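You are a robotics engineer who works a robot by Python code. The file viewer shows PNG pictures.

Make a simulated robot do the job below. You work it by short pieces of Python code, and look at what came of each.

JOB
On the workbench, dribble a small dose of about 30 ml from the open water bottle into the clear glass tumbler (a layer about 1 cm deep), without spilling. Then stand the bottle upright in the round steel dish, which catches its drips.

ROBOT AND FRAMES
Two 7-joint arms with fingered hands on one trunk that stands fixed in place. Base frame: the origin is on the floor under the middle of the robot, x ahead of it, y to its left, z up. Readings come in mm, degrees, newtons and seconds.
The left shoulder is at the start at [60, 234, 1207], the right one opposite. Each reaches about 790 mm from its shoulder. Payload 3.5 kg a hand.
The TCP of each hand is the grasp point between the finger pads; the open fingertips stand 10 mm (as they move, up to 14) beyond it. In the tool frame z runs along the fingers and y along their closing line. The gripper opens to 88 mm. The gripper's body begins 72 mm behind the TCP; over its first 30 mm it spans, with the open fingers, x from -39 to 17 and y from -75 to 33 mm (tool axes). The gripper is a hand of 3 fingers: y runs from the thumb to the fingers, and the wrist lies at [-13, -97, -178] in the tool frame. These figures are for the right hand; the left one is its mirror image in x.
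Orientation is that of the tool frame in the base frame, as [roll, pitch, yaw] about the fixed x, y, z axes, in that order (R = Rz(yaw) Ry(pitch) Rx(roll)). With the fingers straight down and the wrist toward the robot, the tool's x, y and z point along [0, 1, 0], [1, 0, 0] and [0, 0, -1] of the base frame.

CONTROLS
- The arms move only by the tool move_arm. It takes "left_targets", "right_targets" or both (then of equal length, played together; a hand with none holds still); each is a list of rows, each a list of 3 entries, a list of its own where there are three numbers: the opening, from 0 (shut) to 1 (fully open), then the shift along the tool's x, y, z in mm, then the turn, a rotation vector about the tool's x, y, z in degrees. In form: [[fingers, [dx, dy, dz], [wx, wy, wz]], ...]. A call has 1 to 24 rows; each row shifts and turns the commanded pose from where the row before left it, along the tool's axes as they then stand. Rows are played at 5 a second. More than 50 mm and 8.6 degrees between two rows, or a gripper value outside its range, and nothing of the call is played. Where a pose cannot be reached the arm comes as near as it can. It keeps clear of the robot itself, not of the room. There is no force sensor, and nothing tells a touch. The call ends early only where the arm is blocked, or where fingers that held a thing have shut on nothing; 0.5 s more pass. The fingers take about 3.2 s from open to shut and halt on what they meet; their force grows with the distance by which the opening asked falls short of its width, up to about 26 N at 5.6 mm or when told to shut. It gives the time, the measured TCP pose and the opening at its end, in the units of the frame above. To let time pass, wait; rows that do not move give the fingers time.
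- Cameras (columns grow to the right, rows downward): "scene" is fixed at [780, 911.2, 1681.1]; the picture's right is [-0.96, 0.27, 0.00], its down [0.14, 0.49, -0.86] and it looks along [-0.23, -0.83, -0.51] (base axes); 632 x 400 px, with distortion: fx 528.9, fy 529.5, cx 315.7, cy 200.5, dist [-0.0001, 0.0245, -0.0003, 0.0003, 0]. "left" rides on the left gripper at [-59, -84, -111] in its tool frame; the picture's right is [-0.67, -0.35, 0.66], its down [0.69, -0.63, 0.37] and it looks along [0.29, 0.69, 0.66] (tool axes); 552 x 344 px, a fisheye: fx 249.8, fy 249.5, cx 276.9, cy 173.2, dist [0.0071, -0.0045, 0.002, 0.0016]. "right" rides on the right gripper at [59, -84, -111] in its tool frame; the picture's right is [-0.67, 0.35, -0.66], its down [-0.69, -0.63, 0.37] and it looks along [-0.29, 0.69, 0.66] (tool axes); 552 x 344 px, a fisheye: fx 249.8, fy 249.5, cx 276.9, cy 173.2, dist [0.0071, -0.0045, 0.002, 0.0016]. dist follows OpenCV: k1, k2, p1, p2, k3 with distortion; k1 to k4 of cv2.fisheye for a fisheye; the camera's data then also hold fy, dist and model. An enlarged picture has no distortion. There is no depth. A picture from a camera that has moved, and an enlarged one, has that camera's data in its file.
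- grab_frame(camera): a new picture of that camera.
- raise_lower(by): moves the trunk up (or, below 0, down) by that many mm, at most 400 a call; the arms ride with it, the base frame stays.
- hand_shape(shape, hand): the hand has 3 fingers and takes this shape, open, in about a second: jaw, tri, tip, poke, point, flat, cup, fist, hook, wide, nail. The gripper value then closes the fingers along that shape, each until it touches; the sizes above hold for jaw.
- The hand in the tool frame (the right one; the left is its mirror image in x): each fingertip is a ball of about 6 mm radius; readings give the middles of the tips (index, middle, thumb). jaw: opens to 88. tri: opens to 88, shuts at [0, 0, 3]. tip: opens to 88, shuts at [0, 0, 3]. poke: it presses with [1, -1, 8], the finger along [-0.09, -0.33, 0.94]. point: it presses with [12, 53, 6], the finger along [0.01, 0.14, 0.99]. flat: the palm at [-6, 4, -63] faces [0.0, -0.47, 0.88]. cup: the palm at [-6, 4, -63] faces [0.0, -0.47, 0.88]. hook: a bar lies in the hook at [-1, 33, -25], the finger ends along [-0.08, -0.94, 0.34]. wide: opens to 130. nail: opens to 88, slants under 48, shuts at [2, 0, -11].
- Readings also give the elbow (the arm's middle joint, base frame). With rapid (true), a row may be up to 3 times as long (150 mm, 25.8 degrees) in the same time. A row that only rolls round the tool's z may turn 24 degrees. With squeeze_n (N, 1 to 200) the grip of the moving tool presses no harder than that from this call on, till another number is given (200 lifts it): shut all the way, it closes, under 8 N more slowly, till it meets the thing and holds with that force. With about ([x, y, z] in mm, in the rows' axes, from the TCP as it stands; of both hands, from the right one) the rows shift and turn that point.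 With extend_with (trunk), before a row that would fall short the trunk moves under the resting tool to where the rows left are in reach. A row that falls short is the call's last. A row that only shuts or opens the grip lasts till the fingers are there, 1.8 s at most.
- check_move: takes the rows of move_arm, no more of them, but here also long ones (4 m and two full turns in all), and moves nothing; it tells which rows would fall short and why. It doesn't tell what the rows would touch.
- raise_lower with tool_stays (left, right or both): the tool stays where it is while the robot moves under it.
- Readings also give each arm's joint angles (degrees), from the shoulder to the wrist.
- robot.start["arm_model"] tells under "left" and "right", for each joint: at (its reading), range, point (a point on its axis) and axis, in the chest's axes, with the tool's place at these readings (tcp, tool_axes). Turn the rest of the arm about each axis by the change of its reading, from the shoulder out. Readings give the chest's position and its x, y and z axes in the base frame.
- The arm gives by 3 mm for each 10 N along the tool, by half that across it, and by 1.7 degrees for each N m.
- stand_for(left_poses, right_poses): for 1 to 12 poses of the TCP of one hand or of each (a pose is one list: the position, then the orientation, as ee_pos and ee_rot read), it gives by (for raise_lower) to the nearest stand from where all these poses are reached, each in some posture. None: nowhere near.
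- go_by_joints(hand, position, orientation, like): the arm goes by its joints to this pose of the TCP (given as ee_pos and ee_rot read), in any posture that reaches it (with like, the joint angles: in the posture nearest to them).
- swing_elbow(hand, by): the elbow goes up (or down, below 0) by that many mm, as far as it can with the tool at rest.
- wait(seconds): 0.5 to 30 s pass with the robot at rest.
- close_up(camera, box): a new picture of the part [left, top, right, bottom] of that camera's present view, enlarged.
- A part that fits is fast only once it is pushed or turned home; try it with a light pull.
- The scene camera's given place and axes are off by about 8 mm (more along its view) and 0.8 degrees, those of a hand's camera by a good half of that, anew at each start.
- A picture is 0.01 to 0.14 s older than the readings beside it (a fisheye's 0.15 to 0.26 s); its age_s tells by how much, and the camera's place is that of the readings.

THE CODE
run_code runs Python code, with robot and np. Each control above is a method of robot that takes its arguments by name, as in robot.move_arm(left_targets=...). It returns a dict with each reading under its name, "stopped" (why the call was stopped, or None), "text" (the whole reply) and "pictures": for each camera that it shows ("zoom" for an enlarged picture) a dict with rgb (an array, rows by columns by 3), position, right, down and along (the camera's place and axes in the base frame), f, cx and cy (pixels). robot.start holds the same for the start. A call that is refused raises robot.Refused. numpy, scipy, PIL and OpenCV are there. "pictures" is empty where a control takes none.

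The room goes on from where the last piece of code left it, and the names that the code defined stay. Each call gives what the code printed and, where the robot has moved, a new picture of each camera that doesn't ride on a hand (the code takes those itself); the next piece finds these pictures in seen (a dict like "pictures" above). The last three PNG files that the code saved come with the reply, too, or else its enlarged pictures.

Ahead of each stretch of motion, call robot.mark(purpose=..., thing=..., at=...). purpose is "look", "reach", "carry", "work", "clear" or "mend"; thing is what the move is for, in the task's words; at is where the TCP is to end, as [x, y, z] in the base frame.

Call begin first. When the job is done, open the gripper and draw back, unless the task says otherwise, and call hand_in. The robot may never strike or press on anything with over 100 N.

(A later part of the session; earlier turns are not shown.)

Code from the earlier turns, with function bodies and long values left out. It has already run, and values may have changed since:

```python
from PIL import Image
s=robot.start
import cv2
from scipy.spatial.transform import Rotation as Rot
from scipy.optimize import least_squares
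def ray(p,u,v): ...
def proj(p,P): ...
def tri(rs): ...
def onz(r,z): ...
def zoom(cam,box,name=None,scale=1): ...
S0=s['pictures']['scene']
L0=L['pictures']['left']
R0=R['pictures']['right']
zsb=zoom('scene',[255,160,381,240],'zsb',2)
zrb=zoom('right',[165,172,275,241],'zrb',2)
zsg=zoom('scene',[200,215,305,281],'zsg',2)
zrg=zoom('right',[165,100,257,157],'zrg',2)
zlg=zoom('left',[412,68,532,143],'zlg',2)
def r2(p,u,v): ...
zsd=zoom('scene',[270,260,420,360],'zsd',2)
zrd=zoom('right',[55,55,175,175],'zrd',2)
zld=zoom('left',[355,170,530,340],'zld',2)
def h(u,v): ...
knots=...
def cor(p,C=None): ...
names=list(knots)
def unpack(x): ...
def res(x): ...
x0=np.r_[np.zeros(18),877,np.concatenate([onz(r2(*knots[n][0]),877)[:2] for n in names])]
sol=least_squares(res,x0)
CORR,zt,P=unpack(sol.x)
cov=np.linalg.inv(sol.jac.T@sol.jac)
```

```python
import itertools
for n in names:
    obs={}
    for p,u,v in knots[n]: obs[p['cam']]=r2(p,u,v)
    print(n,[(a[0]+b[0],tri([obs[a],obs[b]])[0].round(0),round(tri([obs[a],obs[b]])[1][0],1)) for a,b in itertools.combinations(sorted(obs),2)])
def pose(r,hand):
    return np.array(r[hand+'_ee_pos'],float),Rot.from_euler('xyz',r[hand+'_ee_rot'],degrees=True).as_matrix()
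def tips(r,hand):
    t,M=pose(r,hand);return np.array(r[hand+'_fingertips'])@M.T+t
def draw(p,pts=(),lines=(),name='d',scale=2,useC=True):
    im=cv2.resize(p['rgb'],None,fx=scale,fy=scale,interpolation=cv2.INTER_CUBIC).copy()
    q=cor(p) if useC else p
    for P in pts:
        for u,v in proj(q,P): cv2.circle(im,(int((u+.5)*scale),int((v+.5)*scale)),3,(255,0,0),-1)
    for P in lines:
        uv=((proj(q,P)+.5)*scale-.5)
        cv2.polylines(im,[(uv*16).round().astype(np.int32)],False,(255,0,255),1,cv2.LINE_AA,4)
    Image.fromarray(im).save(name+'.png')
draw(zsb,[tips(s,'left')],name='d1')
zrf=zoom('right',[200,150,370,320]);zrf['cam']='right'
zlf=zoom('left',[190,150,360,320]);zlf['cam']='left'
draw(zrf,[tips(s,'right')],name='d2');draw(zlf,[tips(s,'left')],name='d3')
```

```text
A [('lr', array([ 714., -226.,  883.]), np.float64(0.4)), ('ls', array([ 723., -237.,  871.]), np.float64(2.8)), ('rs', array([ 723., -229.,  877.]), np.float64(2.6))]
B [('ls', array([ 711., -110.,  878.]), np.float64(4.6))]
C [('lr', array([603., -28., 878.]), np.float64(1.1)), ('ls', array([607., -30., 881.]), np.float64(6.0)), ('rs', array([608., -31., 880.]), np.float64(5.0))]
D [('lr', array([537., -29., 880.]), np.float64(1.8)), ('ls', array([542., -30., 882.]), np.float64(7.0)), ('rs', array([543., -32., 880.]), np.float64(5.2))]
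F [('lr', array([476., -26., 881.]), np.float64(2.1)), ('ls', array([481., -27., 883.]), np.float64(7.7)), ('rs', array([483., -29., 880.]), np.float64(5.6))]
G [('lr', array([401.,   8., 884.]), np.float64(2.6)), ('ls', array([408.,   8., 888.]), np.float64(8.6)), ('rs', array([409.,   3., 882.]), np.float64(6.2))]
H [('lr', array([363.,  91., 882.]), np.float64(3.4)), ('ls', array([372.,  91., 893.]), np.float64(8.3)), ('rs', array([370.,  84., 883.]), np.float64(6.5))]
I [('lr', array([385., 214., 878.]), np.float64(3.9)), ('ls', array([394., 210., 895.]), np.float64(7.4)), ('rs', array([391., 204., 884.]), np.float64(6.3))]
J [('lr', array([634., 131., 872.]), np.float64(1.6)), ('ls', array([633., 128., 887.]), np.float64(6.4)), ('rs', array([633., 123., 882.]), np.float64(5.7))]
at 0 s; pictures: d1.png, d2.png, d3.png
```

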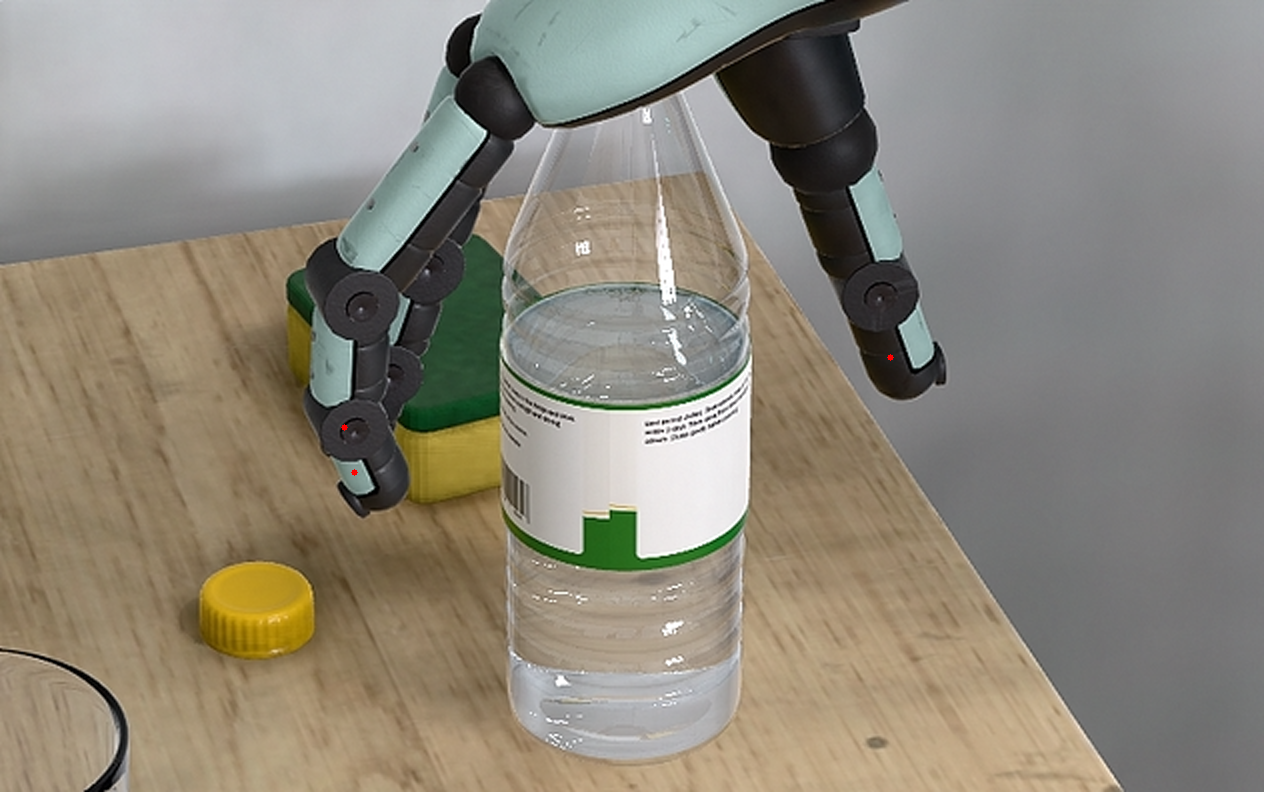

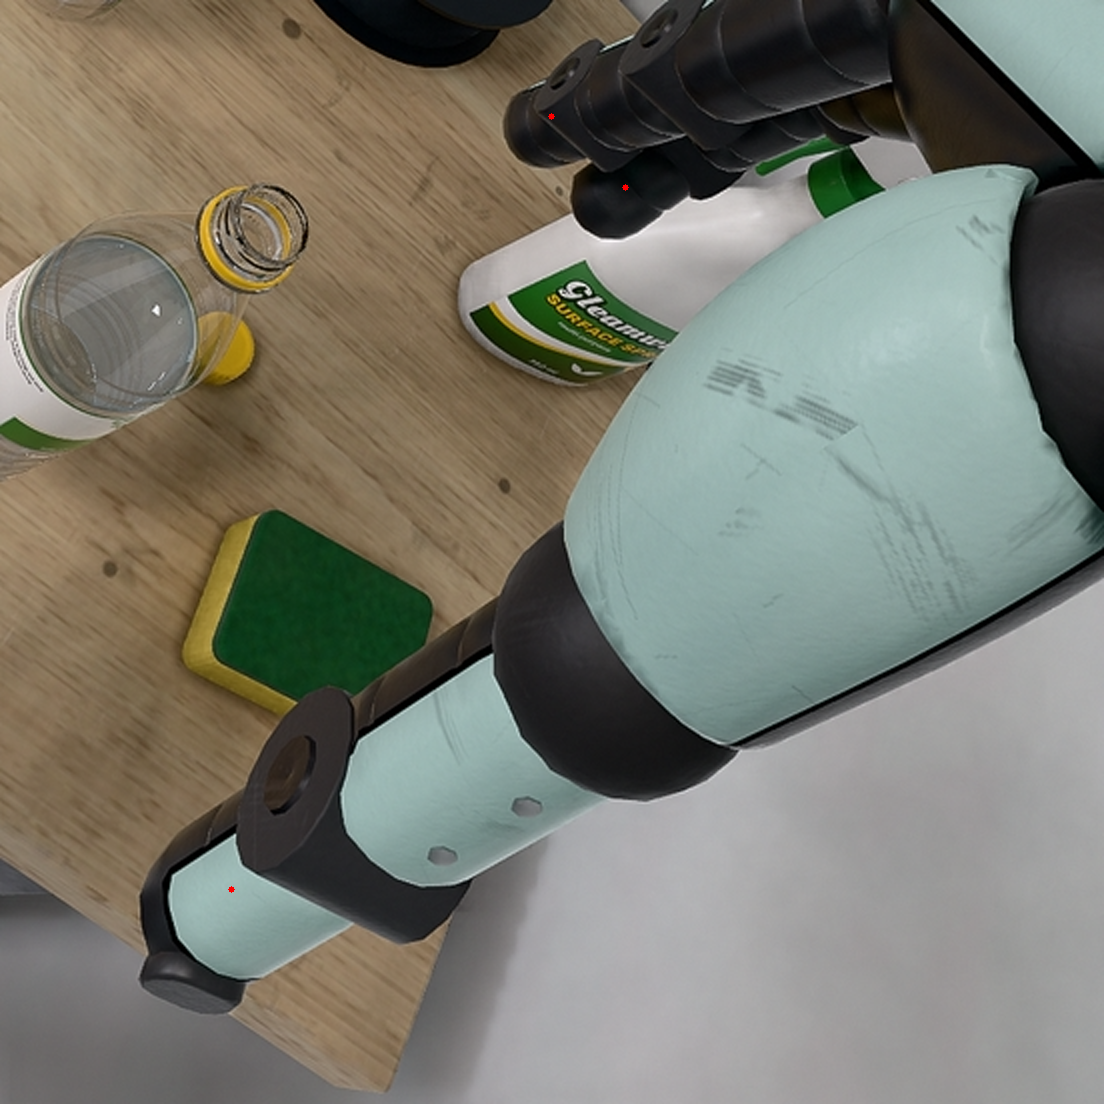

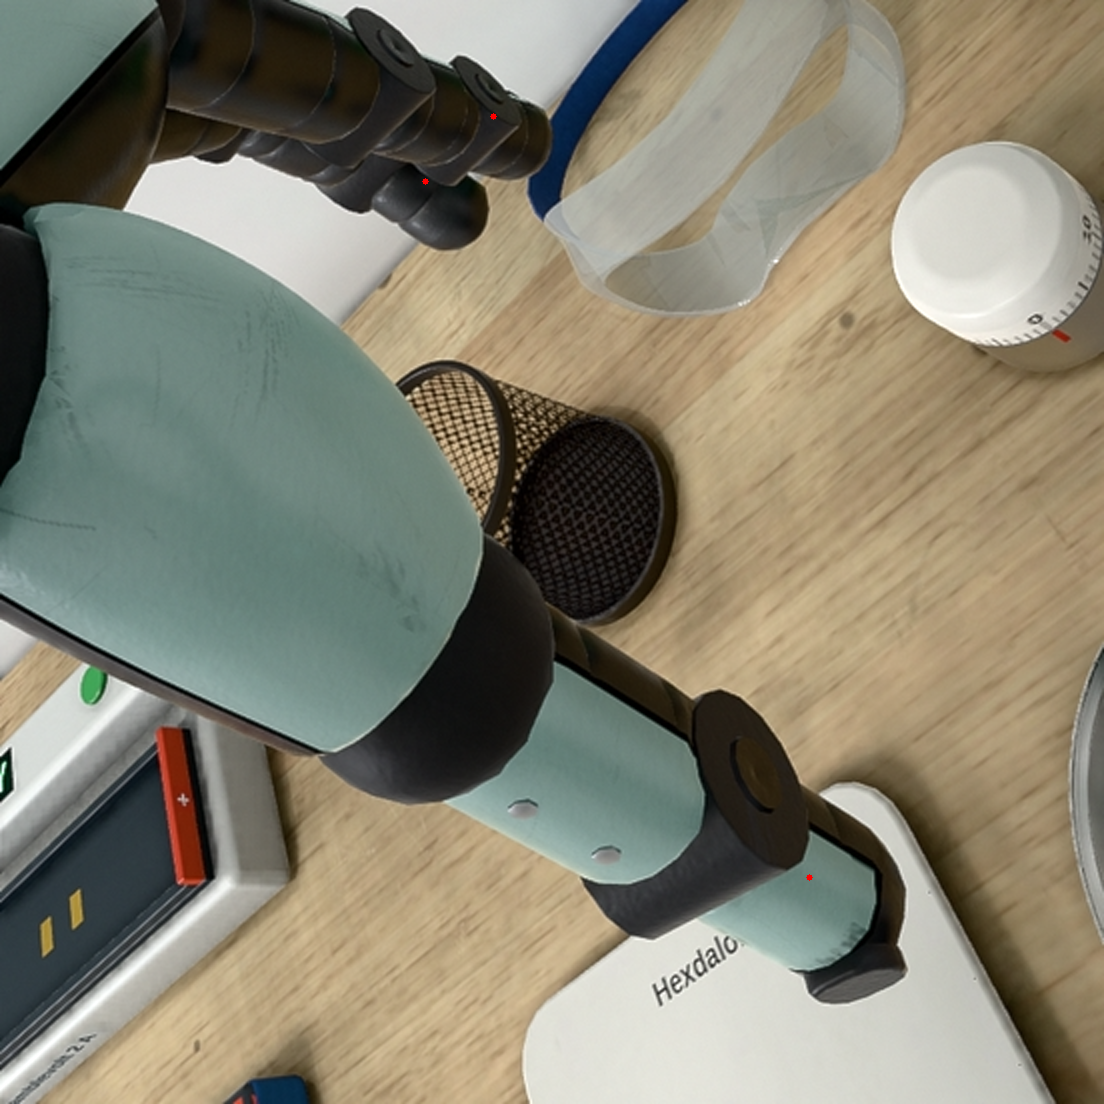

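```python
TL=tips(s,'left');TR=tips(s,'right')
fixed=[(zsb,TL[2],903,365,1.5),(zsb,TL[1],376,480,1.5),
(zrf,TR[0],541,127,2.5),(zrf,TR[1],614,198,2.5),(zrf,TR[2],210,908,4),
(zlf,TL[0],514,138,2.5),(zlf,TL[1],446,208,2.5),(zlf,TL[2],836,900,4)]
def res(x):
    C,zt,P=unpack(x);r=[]
    for n,pp in zip(names,P):
        for p,u,v in knots[n]:
            r+=list((proj(cor(p,C),[*pp,zt])[0]-h(u,v))/0.6)
    for p,X,u,v,sg in fixed: r+=list((proj(cor(p,C),X)[0]-h(u,v))/sg)
    r+=list(C['scene']/[5,5,8,.5,.5,.5])+list(C['right']/[3,3,4,.3,.3,.3])+list(C['left']/[3,3,4,.3,.3,.3])
    return np.array(r)
sol=least_squares(res,x0);CORR,zt,P=unpack(sol.x)
print(CORR,zt,sol.cost);print(dict(zip(names,P)));print(sol.fun)
cov=np.linalg.inv(sol.jac.T@sol.jac);print(np.sqrt(np.diag(cov)))
zsr=zoom('scene',[340,10,460,86],'zsr',2);zsr['cam']='scene'
draw(zsr,[TR],name='d1')
```

```text
{'scene': array([ 1.04,  5.64, -5.  ,  0.74,  0.53,  0.31]), 'right': array([ 2.13, -3.48, -1.74,  0.38,  0.05,  0.66]), 'left': array([ 0.05, -5.1 , -2.34,  0.14, -0.34, -0.06])} 899.227560488751 15.478460346649594
{'A': array([ 711.11, -220.08]), 'B': array([ 701.62, -103.01]), 'C': array([600.83, -25.91]), 'D': array([537.47, -26.59]), 'F': array([478.27, -23.33]), 'G': array([405.69,   8.98]), 'H': array([368.32,  89.55]), 'I': array([390.37, 208.77]), 'J': array([628.37, 126.5 ])}
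[-0.17 -0.71 -0.15 -0.02 -0.11  0.41 -0.13 -0.02  0.18  0.79  0.33 -0.98  0.14  0.12  0.2   0.11  0.15  0.58  0.39 -0.24  0.08  0.29 -0.07  0.08 -0.12 -0.34
 -0.41  0.35  0.13 -0.42  0.21 -0.3  -0.02 -0.47 -0.07 -0.2  -0.15  0.16  0.17 -0.08  0.02  1.24 -0.79  0.11 -0.52  0.37 -0.27 -0.03  0.35 -0.01 -0.28  0.07
 -0.04 -0.51  0.66  0.09  0.34  0.25  0.47  0.06 -0.16 -0.26  0.88 -0.08 -0.99 -0.02 -0.55  0.12 -0.25 -0.02  0.48 -0.1  -0.17  0.03 -0.12 -1.09  0.06  0.61
  0.21  1.13 -0.62  1.47  1.07  0.62  0.71 -1.16 -0.44  1.25  0.16  2.19  0.02 -1.7  -0.58  0.48 -1.12 -0.2 ]
[2.41 1.95 2.77 0.12 0.14 0.1  0.5  0.7  0.99 0.14 0.09 0.11 0.63 0.6  0.94 0.14 0.17 0.12 1.29 1.42 1.22 1.22 1.02 0.93 0.77 0.83 0.74 0.8  0.75 0.76 0.75
 0.75 0.79 0.76 0.89 0.83 0.82]
at 0 s; pictures: zsr.png, d1.png
```

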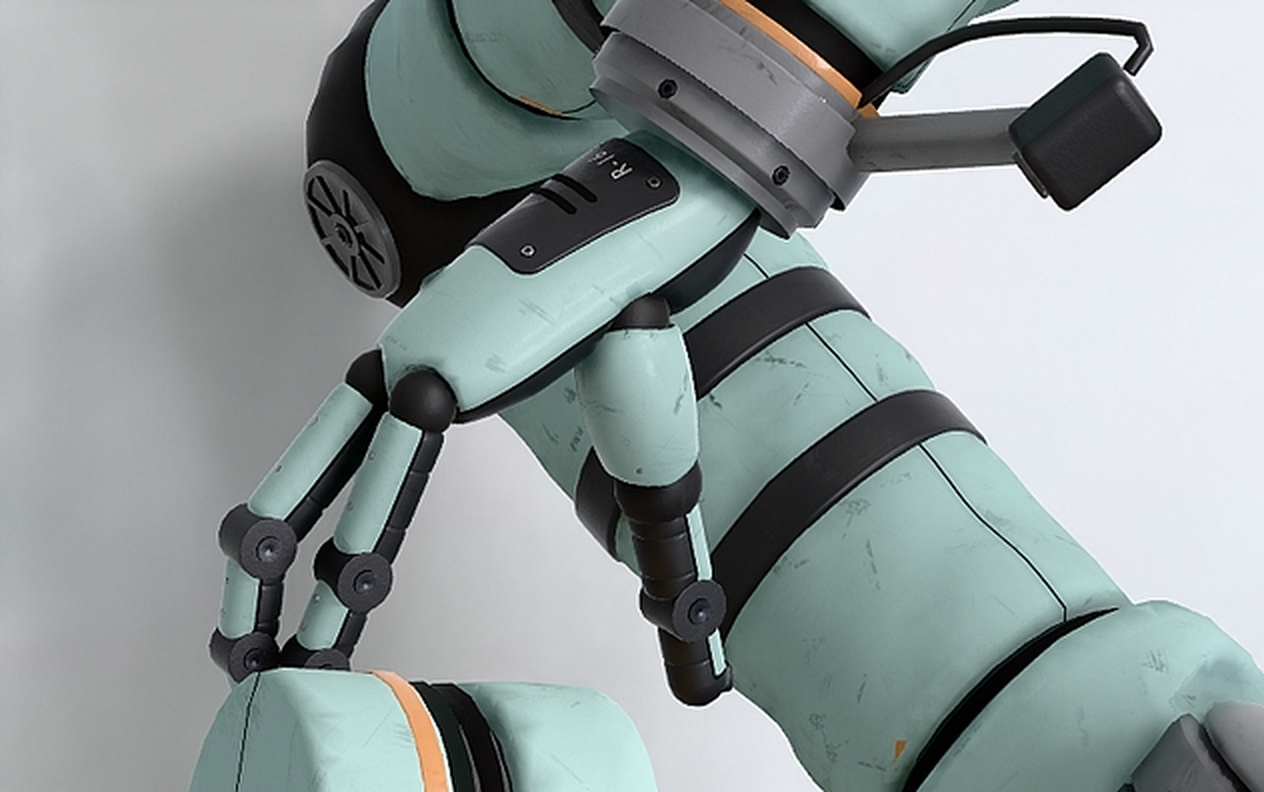

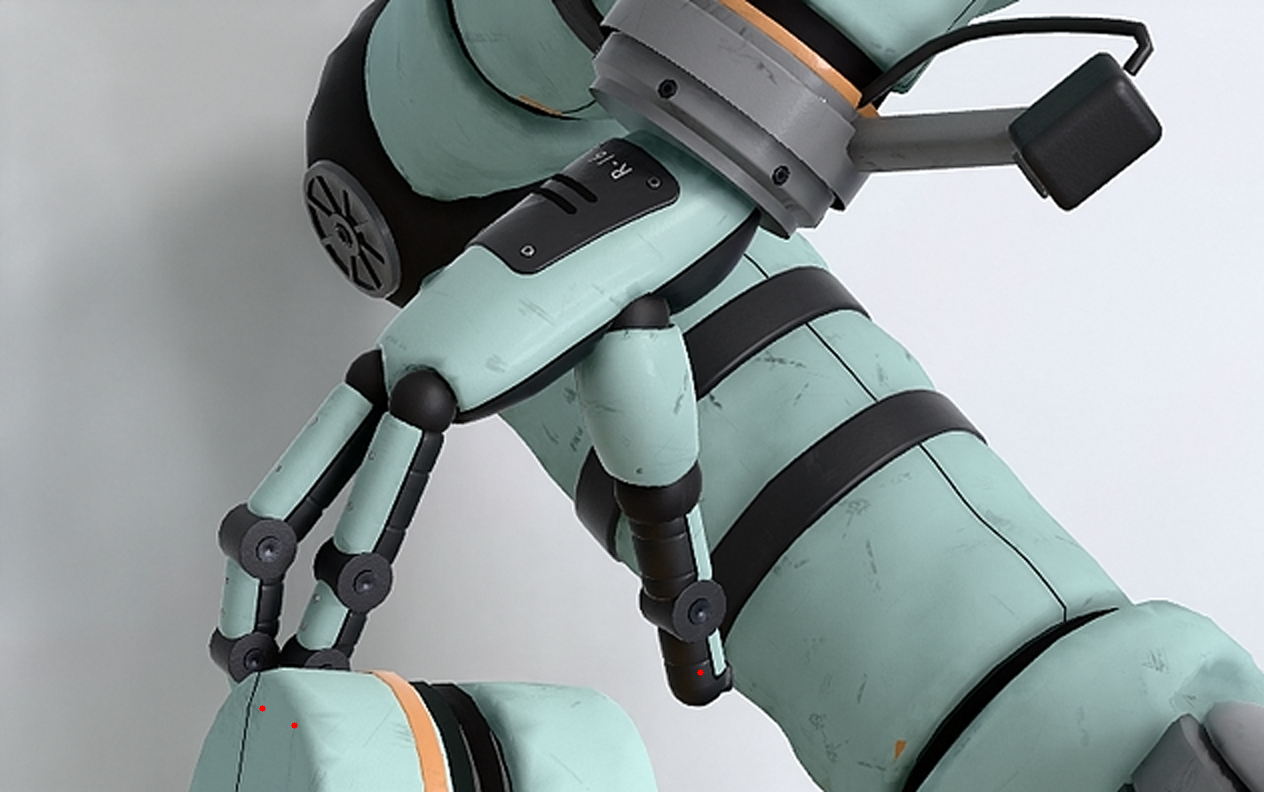

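```python
fixed.append((zsr,TR[2],696,677,1.5))
sol=least_squares(res,x0);CORR,zt,P=unpack(sol.x);print(CORR,zt)
def rc(p,u,v): return ray(cor(p),*h(u,v))
def fitc(obs,x0,fix={}):
    rs=[rc(p,u,v) for p,l in obs for u,v in l]
    def f(x):
        return [np.linalg.norm(onz(r,x[2])[:2]-x[:2])-x[3] for r in rs]+[(x[k]-v)*10 for k,v in fix.items()]
    so=least_squares(f,x0);return so.x,np.abs(so.fun).max()
def circ(x,y,z,r,n=72):
    a=np.linspace(0,2*np.pi,n+1);return np.stack([x+r*np.cos(a),y+r*np.sin(a),z+0*a],1)
G,e=fitc([(zsg,[(401,258),(803,232),(610,127),(580,349),(480,157),(740,155),(450,326),(740,314)]),
(zrg,[(477,462),(578,362),(801,575),(712,675),(560,610),(720,415)]),
(zlg,[(228,612),(350,686),(589,535),(470,463),(300,512),(500,647)])],[640,-120,990,40]);print('glass rim',G,e)
D,e=fitc([(zsd,[(247,460),(839,468),(540,258),(550,671),(340,310),(750,324),(340,609),(750,616)]),
(zrd,[(310,390),(460,281),(819,515),(650,612),(450,552),(650,325)]),
(zld,[(199,250),(310,143),(487,320),(380,426),(260,379),(420,191)])],[510,160,940,75]);print('dish rim',D,e)
Df,e=fitc([(zsd,[(520,370),(296,535),(789,550),(400,393),(680,403)]),
(zrd,[(364,450),(490,361),(775,535),(650,398)]),
(zld,[(231,255),(315,167),(458,305),(370,391)])],[510,160,902,65]);print('dish floor',Df,e)
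print('dish centre',tri([rc(zsd,540,537),rc(zld,332,270),rc(zrd,585,494)]))
Lt,e=fitc([(zsb,[(620,409),(501,345),(751,350),(540,391),(710,396),(620,283)]),
(zrb,[(333,510),(500,685),(400,642),(480,378),(625,520),(570,418)])],[450,-220,1020,33]);print('label top',Lt,e)
Lb,e=fitc([(zsb,[(620,570),(540,552),(710,555)]),
(zrb,[(236,580),(270,680),(380,739)])],[450,-220,980,33],{3:Lt[3]});print('label bot',Lb,e)
Mo,e=fitc([(zrb,[(686,345),(735,293),(812,375),(765,431),(790,318),(708,405)])],[450,-220,1110,13],{0:Lt[0],1:Lt[1]});print('mouth',Mo,e)
Bb,e=fitc([(zsb,[(620,764),(560,752),(690,750)]),(zrb,[(140,655),(270,792),(180,745)])],[450,-220,905,33],{0:Lt[0],1:Lt[1]});print('bottom',Bb,e)
draw(zsb,lines=[circ(*Lt),circ(*Lb),circ(*Mo),circ(*Bb)],name='d1');draw(zrb,lines=[circ(*Lt),circ(*Lb),circ(*Mo),circ(*Bb)],name='d2')
draw(zsg,lines=[circ(*G),circ(G[0],G[1],zt,36),circ(G[0],G[1],zt+12,34)],name='d3')
```

```text
{'scene': array([-0.54,  6.39, -5.78,  0.79,  0.63,  0.3 ]), 'right': array([ 2.23, -3.69, -2.3 ,  0.33,  0.03,  0.67]), 'left': array([-0.07, -5.14, -2.69,  0.15, -0.31, -0.  ])} 899.4432631312698
glass rim [ 638.69 -110.57  991.63   38.96] 1.028824516676714
dish rim [519.63 155.89 940.94  75.18] 1.147925731270064
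dish floor [519.7  155.31 912.57  63.33] 1.147235032289693
dish centre (array([519.25, 155.56, 911.65]), [np.float64(0.30978305336103273), np.float64(0.5490964041282728), np.float64(0.5861855714879918)])
label top [ 444.37 -214.42 1011.41   32.66] 1.6217703582401128
label bot [ 444.35 -214.71  962.78   32.65] 0.9961674146159538
mouth [ 444.37 -214.42 1112.31   12.97] 0.2702157556031626
bottom [ 444.37 -214.43  901.21   29.97] 1.2413120857025213
at 0 s; pictures: d1.png, d2.png, d3.png
```

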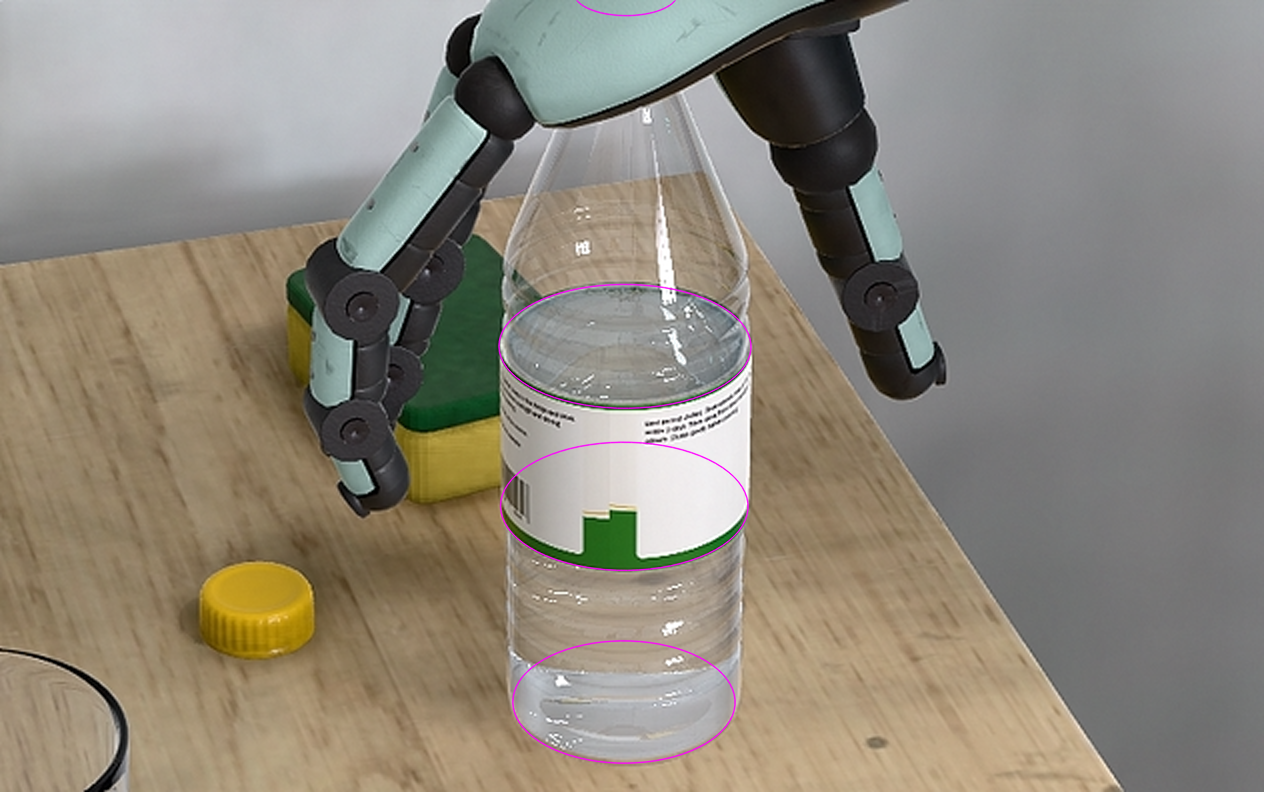

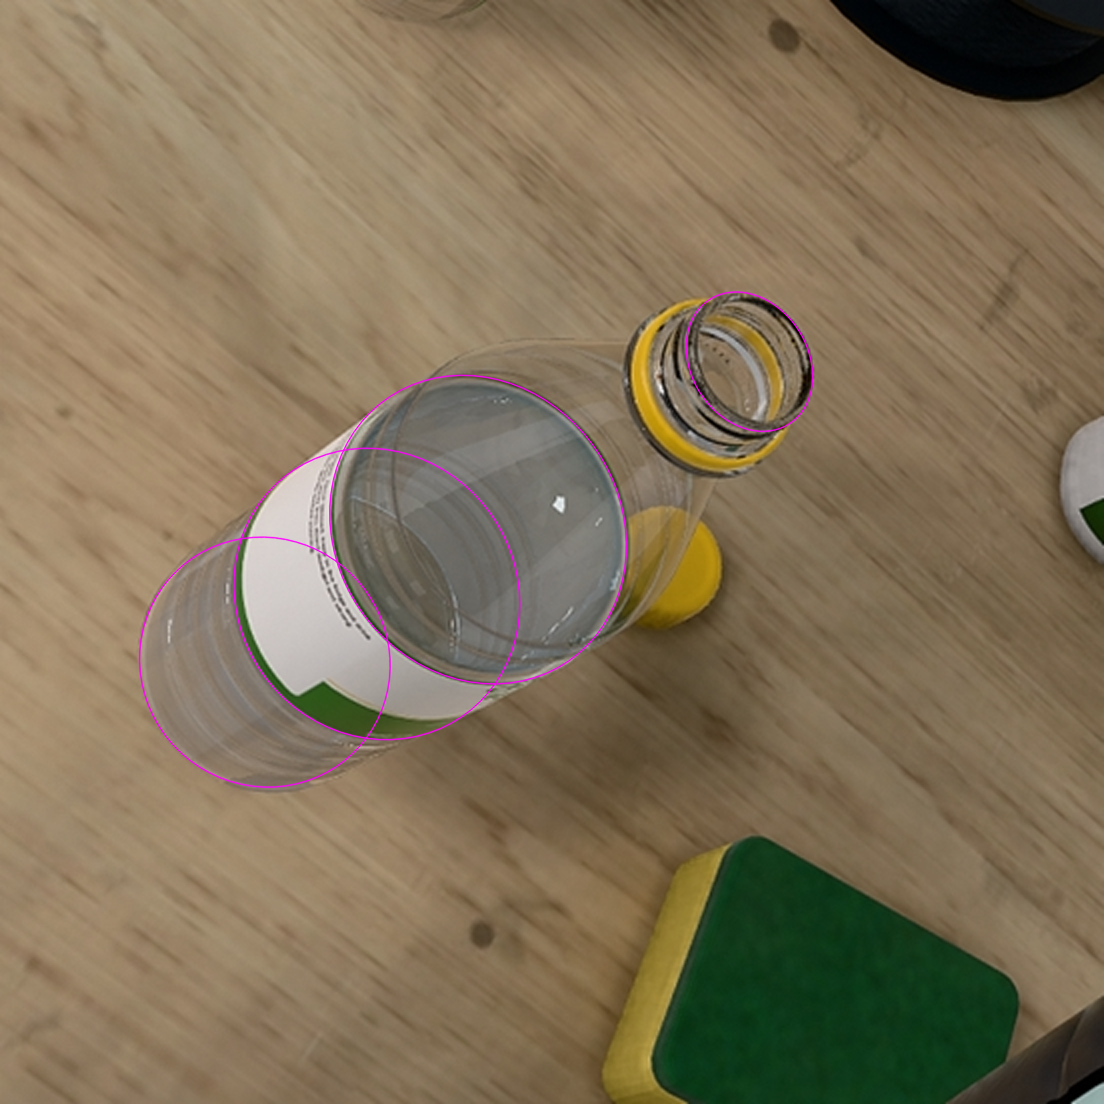

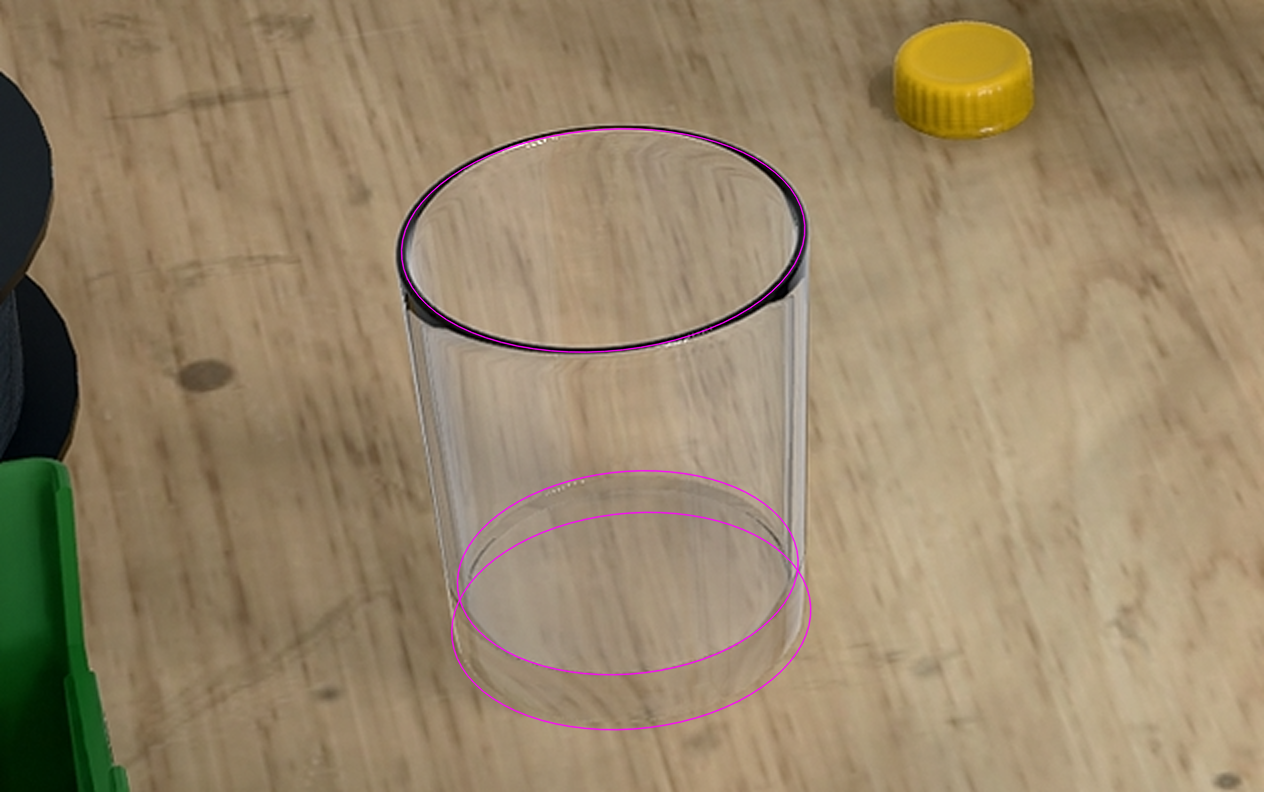

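```python
def crop(p,box,name,k=4,lines=(),gain=False):
    a=p['rgb'][box[1]:box[3],box[0]:box[2]]
    im=cv2.resize(a,None,fx=k,fy=k,interpolation=cv2.INTER_CUBIC).copy()
    for P in lines:
        uv=(proj(cor(p),P)-box[:2]+.5)*k-.5
        cv2.polylines(im,[(uv*16).round().astype(np.int32)],False,(255,0,255),1,cv2.LINE_AA,4)
    Image.fromarray(im).save(name+'.png')
zs2=zoom('scene',[285,180,349,220],'d1',2);zs2['cam']='scene'
zs3=zoom('scene',[285,205,349,245],'d2',2);zs3['cam']='scene'
zr2=zoom('right',[175,178,235,238],'d3',2);zr2['cam']='right'
```

```text
at 0 s; pictures: d1.png, d2.png, d3.png
```

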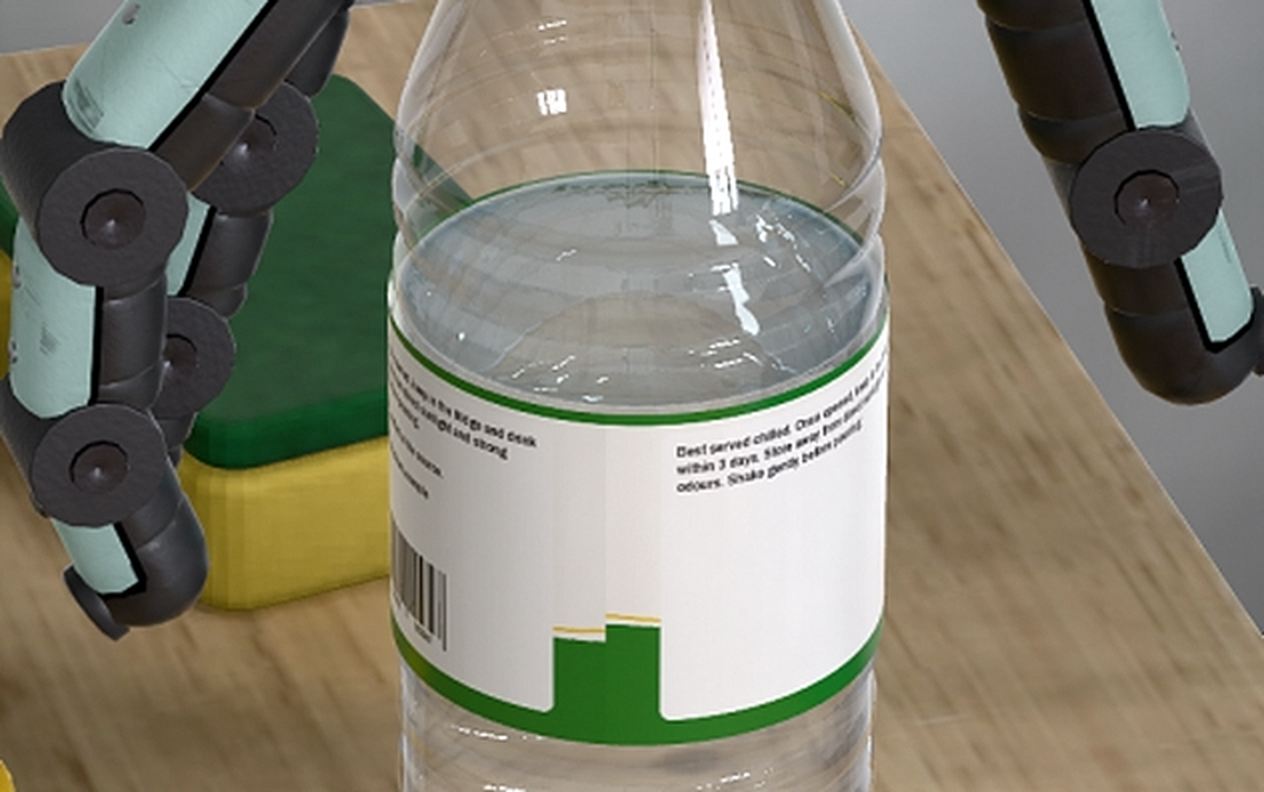

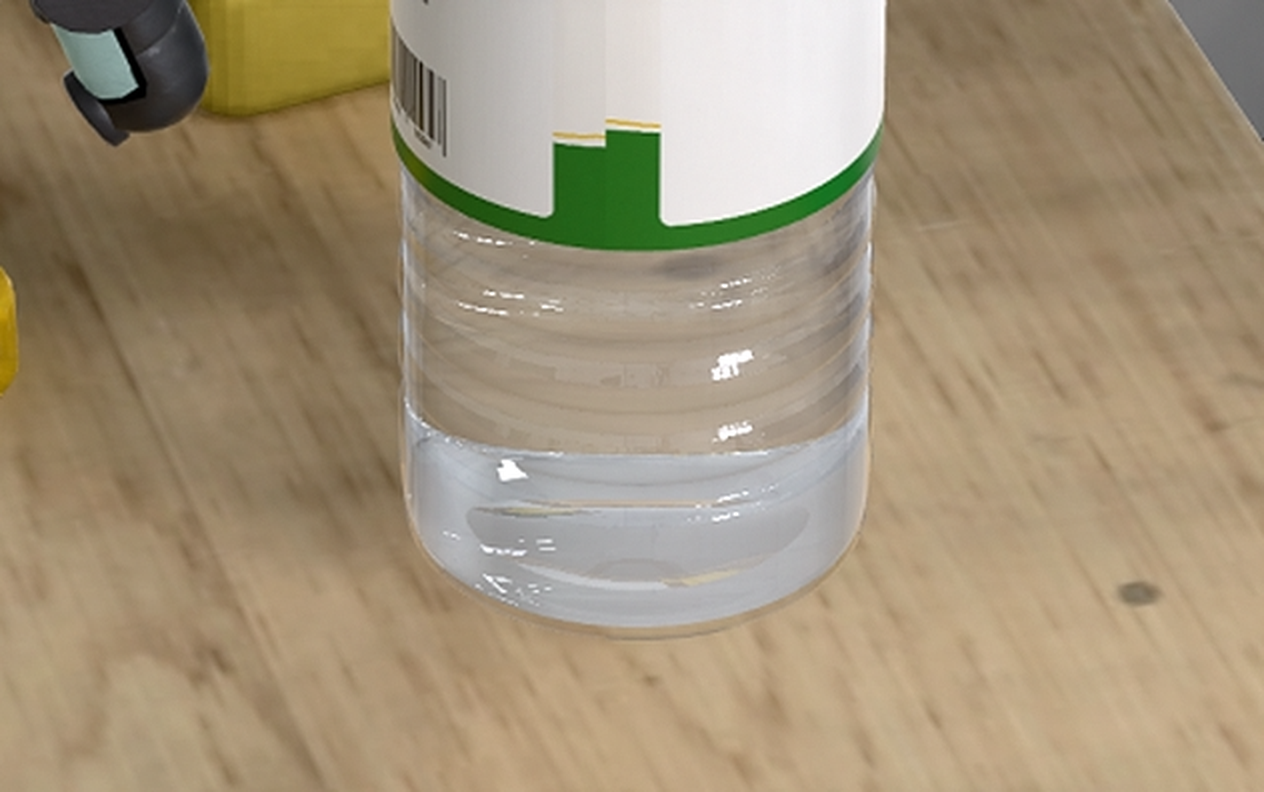

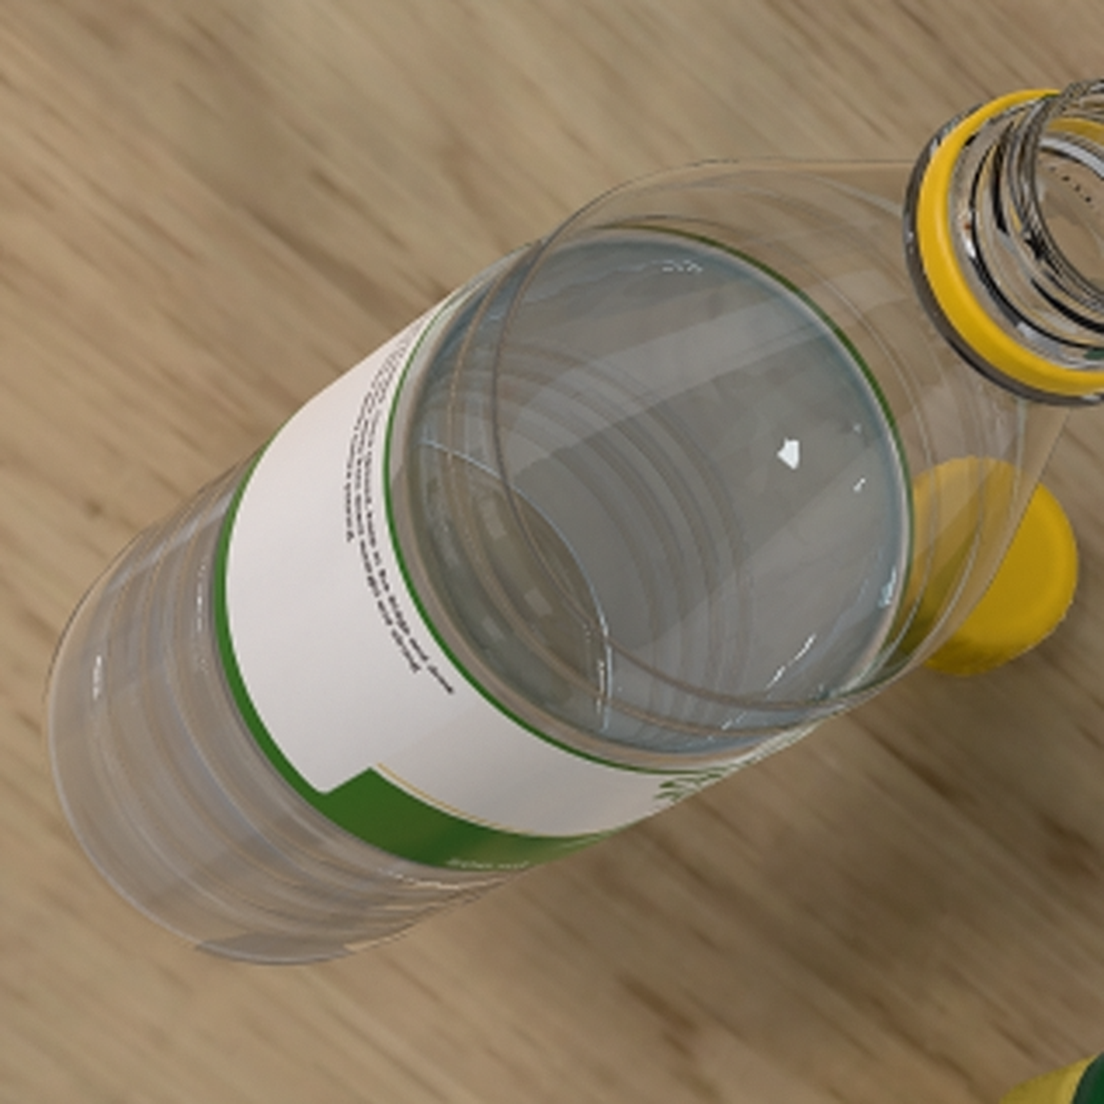

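```python
def rs0(u,v): return ray(cor(S0),u,v)
print('table corners',onz(rs0(122,205),zt),onz(rc(zsb,706,172),zt),onz(rs0(473,399),zt),onz(rc(R0,518,652),zt))
print('spray base',onz(rs0(222,207),zt),'spool top',tri([rs0(166,233),rc(R0,537,254),rc(L0,863,63)]))
print('cap',tri([rc(zsg,963,52),rc(zrb,672,565)]),'bracket',tri([rc(zsd,850,62),rc(zrd,595,963),rc(zld,1027,444)]))
print('timer',tri([rs0(243,322),rc(R0,319,115),rc(L0,703,378)]))
za=zoom('right',[90,220,330,344],'d1',2);za['cam']='right'
zb=zoom('scene',[100,90,320,230],'d2',2);zb['cam']='scene'
B0=np.array([444.4,-214.5,zt])
prof=[(0,27),(3,30.5),(8,32.2),(128,32.3),(136,32),(143,30.5),(150,28),(170,20.5),(189,13.5),(213,13)]
draw(zsb,lines=[circ(B0[0],B0[1],zt+a,b) for a,b in prof[3:]],name='d3')
```

```text
table corners [ 947.54 -505.86  899.44] [ 330.17 -505.66  899.44] [331.72 383.61 899.44] [ 326.48 -507.5   899.44]
spray base [ 671.11 -413.29  899.44] spool top (array([ 827.65, -229.88,  954.19]), [np.float64(1.7930511296068312), np.float64(1.5078815348431844), np.float64(0.5555210237531201)])
cap (array([ 529.55, -282.13,  911.47]), [np.float64(0.4021422177976705), np.float64(0.402142217797447)]) bracket (array([372.77,   1.6 , 920.71]), [np.float64(0.15312260194649369), np.float64(0.1379978913086664), np.float64(0.09394216414721054)])
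timer (array([697.84, 138.05, 957.43]), [np.float64(1.9424058383124587), np.float64(2.3981536490119475), np.float64(1.150347155116203)])
at 0 s; pictures: d1.png, d2.png, d3.png
```

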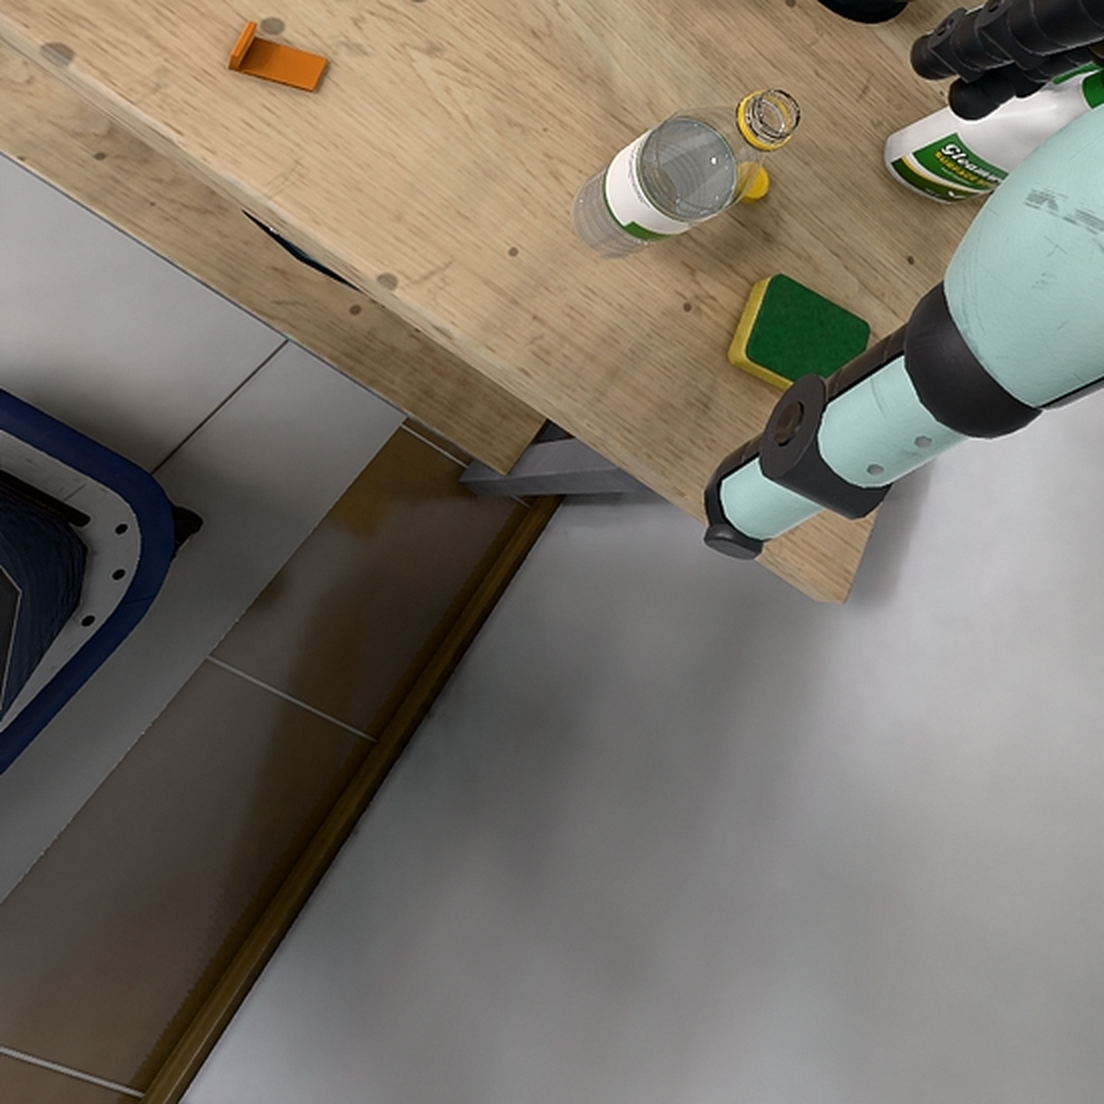

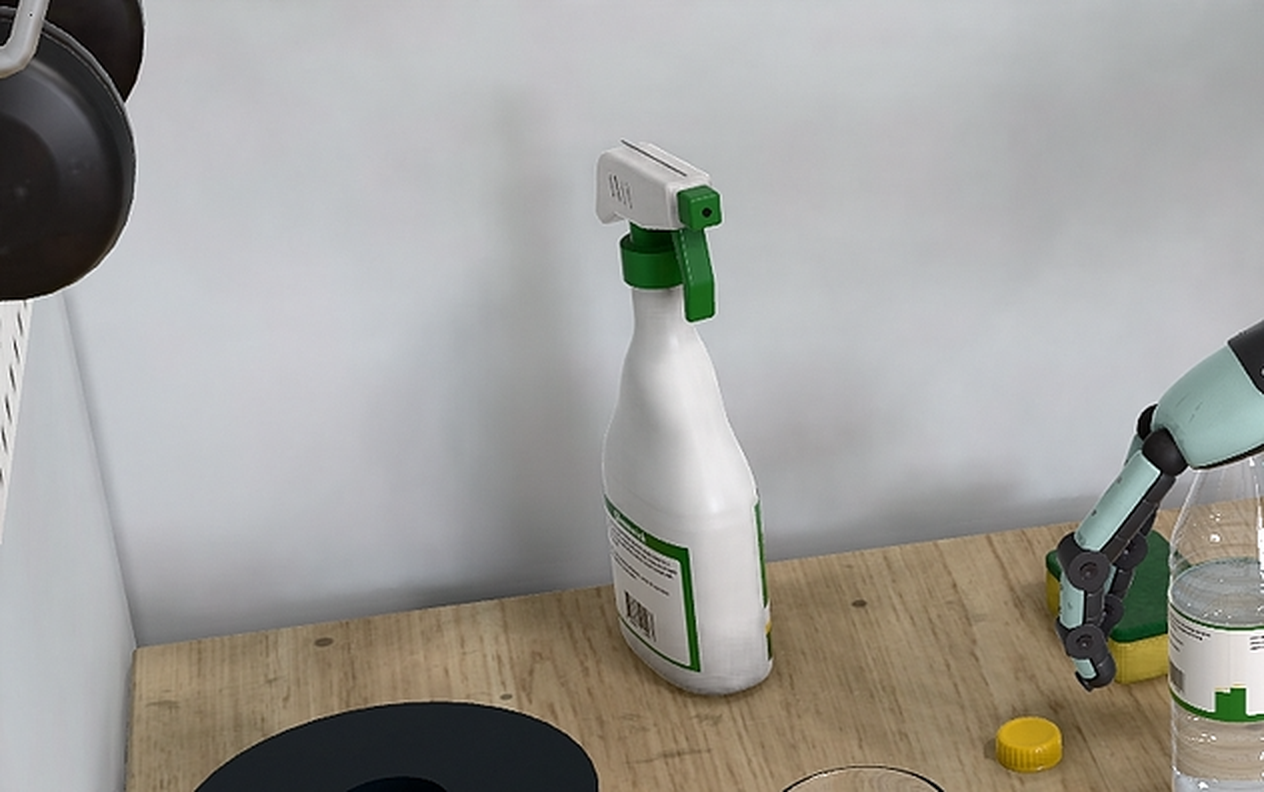

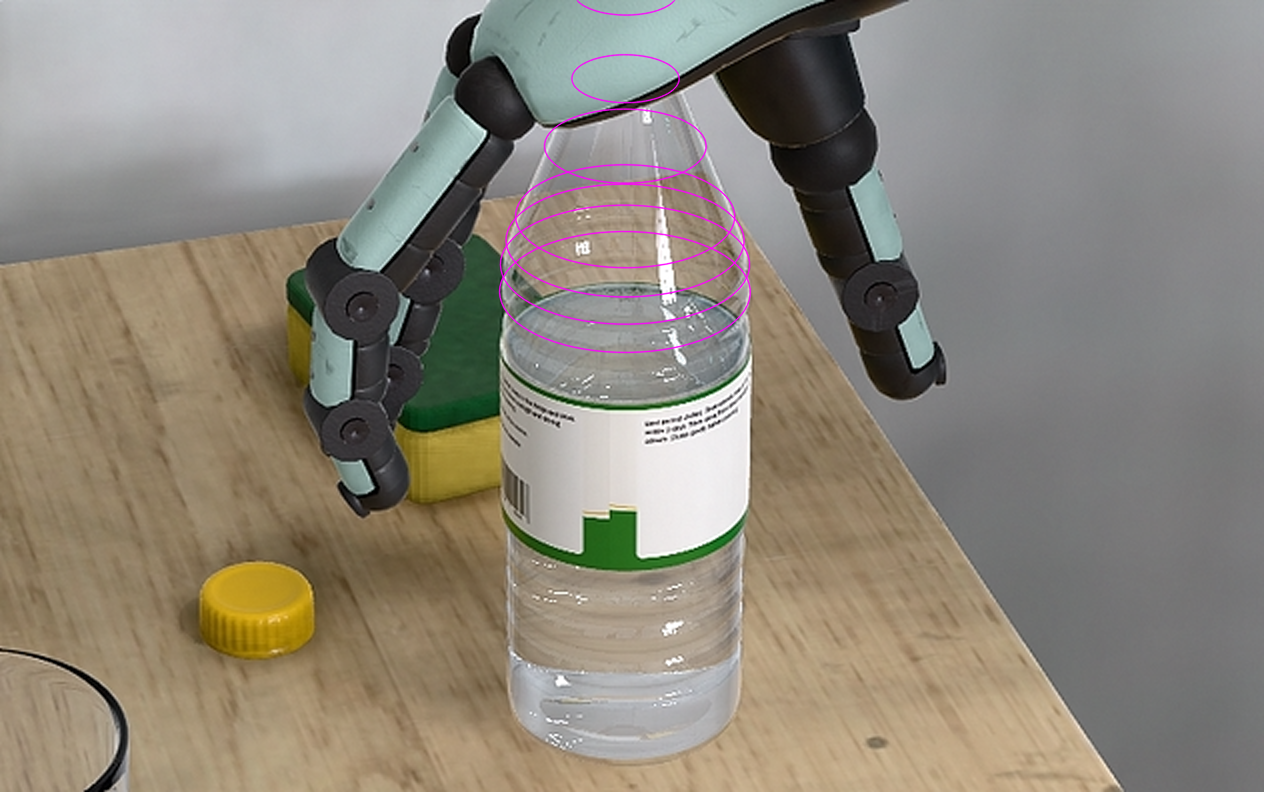

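```python
for uv in [(375,742),(146,1095),(528,505)]: print('floor edge',onz(rc(za,*uv),0))
for uv in [(562,500),(400,765),(190,1100)]: print('skirting top',[onz(rc(za,*uv),zz) for zz in (60,80,100)])
AM=s['arm_model']
def fk(q,hand='right',chest=None):
    m=AM[hand];M=np.eye(3);t=np.zeros(3);pts=[];axs=[]
    for i in range(7):
        p=np.array(m['point'][i]);a=np.array(m['axis'][i]);a=a/np.linalg.norm(a)
        pts.append(M@p+t);axs.append(M@a)
        Ri=Rot.from_rotvec(a*np.radians(q[i]-m['at'][i])).as_matrix()
        t=t+M@(p-Ri@p);M=M@Ri
    cp,cR=chest if chest is not None else (np.array(s['chest position']),np.array(s['chest axes']).T)
    return cR@(M@np.array(m['tcp'])+t)+cp,cR@M@np.array(m['tool_axes']).T,np.array(pts)@cR.T+cp,np.array(axs)@cR.T
q0=np.array(s['right_joint angles']);print(*fk(q0),sep='\n')
print(*fk(np.array(s['left_joint angles']),'left'),sep='\n')
print(robot.check_move(right_targets=[[1,[0,0,50],[0,0,0]]])['text'])
print([a for a in dir(robot) if not a.startswith('_')])
```

```text
floor edge [ 113.42 -537.71    0.  ]
floor edge [-177.13 -541.71    0.  ]
floor edge [ 407.53 -532.65    0.  ]
skirting top [array([ 426.78, -556.  ,   60.  ]), array([ 423.52, -549.77,   80.  ]), array([ 420.27, -543.55,  100.  ])]
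skirting top [array([ 109.33, -563.67,   60.  ]), array([ 110.71, -557.34,   80.  ]), array([ 112.1, -551. ,  100. ])]
skirting top [array([-156.24, -565.45,   60.  ]), array([-150.98, -559.08,   80.  ]), array([-145.71, -552.72,  100.  ])]
[ 282.34 -189.56 1314.89]
[[-0.  1. -0.]
 [ 1.  0.  0.]
 [ 0. -0. -1.]]
[[  38.59 -172.91 1187.66]
 [  57.79 -231.12 1215.72]
 [  89.98 -305.36 1255.74]
 [ 173.24 -462.88 1372.03]
 [ 186.19 -385.43 1427.09]
 [ 185.56 -202.47 1492.71]
 [ 218.62 -202.37 1448.76]]
[[ 0.03 -0.96  0.29]
 [ 0.48 -0.25 -0.84]
 [ 0.36 -0.82  0.44]
 [-0.89 -0.16  0.43]
 [-0.    0.94  0.34]
 [-0.03  0.76 -0.65]
 [ 0.6   0.   -0.8 ]]
[ 546.61  147.31 1214.24]
[[-0.  1.  0.]
 [ 1.  0.  0.]
 [ 0.  0. -1.]]
[[  38.65  173.09 1187.67]
 [  60.39  234.08 1206.48]
 [ 132.71  285.74 1222.57]
 [ 314.9   383.83 1272.11]
 [ 374.54  321.85 1314.7 ]
 [ 449.42  159.84 1391.81]
 [ 482.56  159.88 1348.02]]
[[-0.03 -0.96 -0.29]
 [-0.   -0.29  0.96]
 [-0.8  -0.57 -0.18]
 [ 0.38 -0.25 -0.89]
 [-0.39  0.83 -0.4 ]
 [-0.99  0.09 -0.12]
 [-0.6  -0.    0.8 ]]
every row is in reach
right fingertips at the last pose, as now bent (base frame): [[333.0, -184.0, 1263.0], [334.0, -198.0, 1262.0], [234.0, -190.0, 1264.0]]
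['Refused', 'start']
at 0 s; pictures: scene
```

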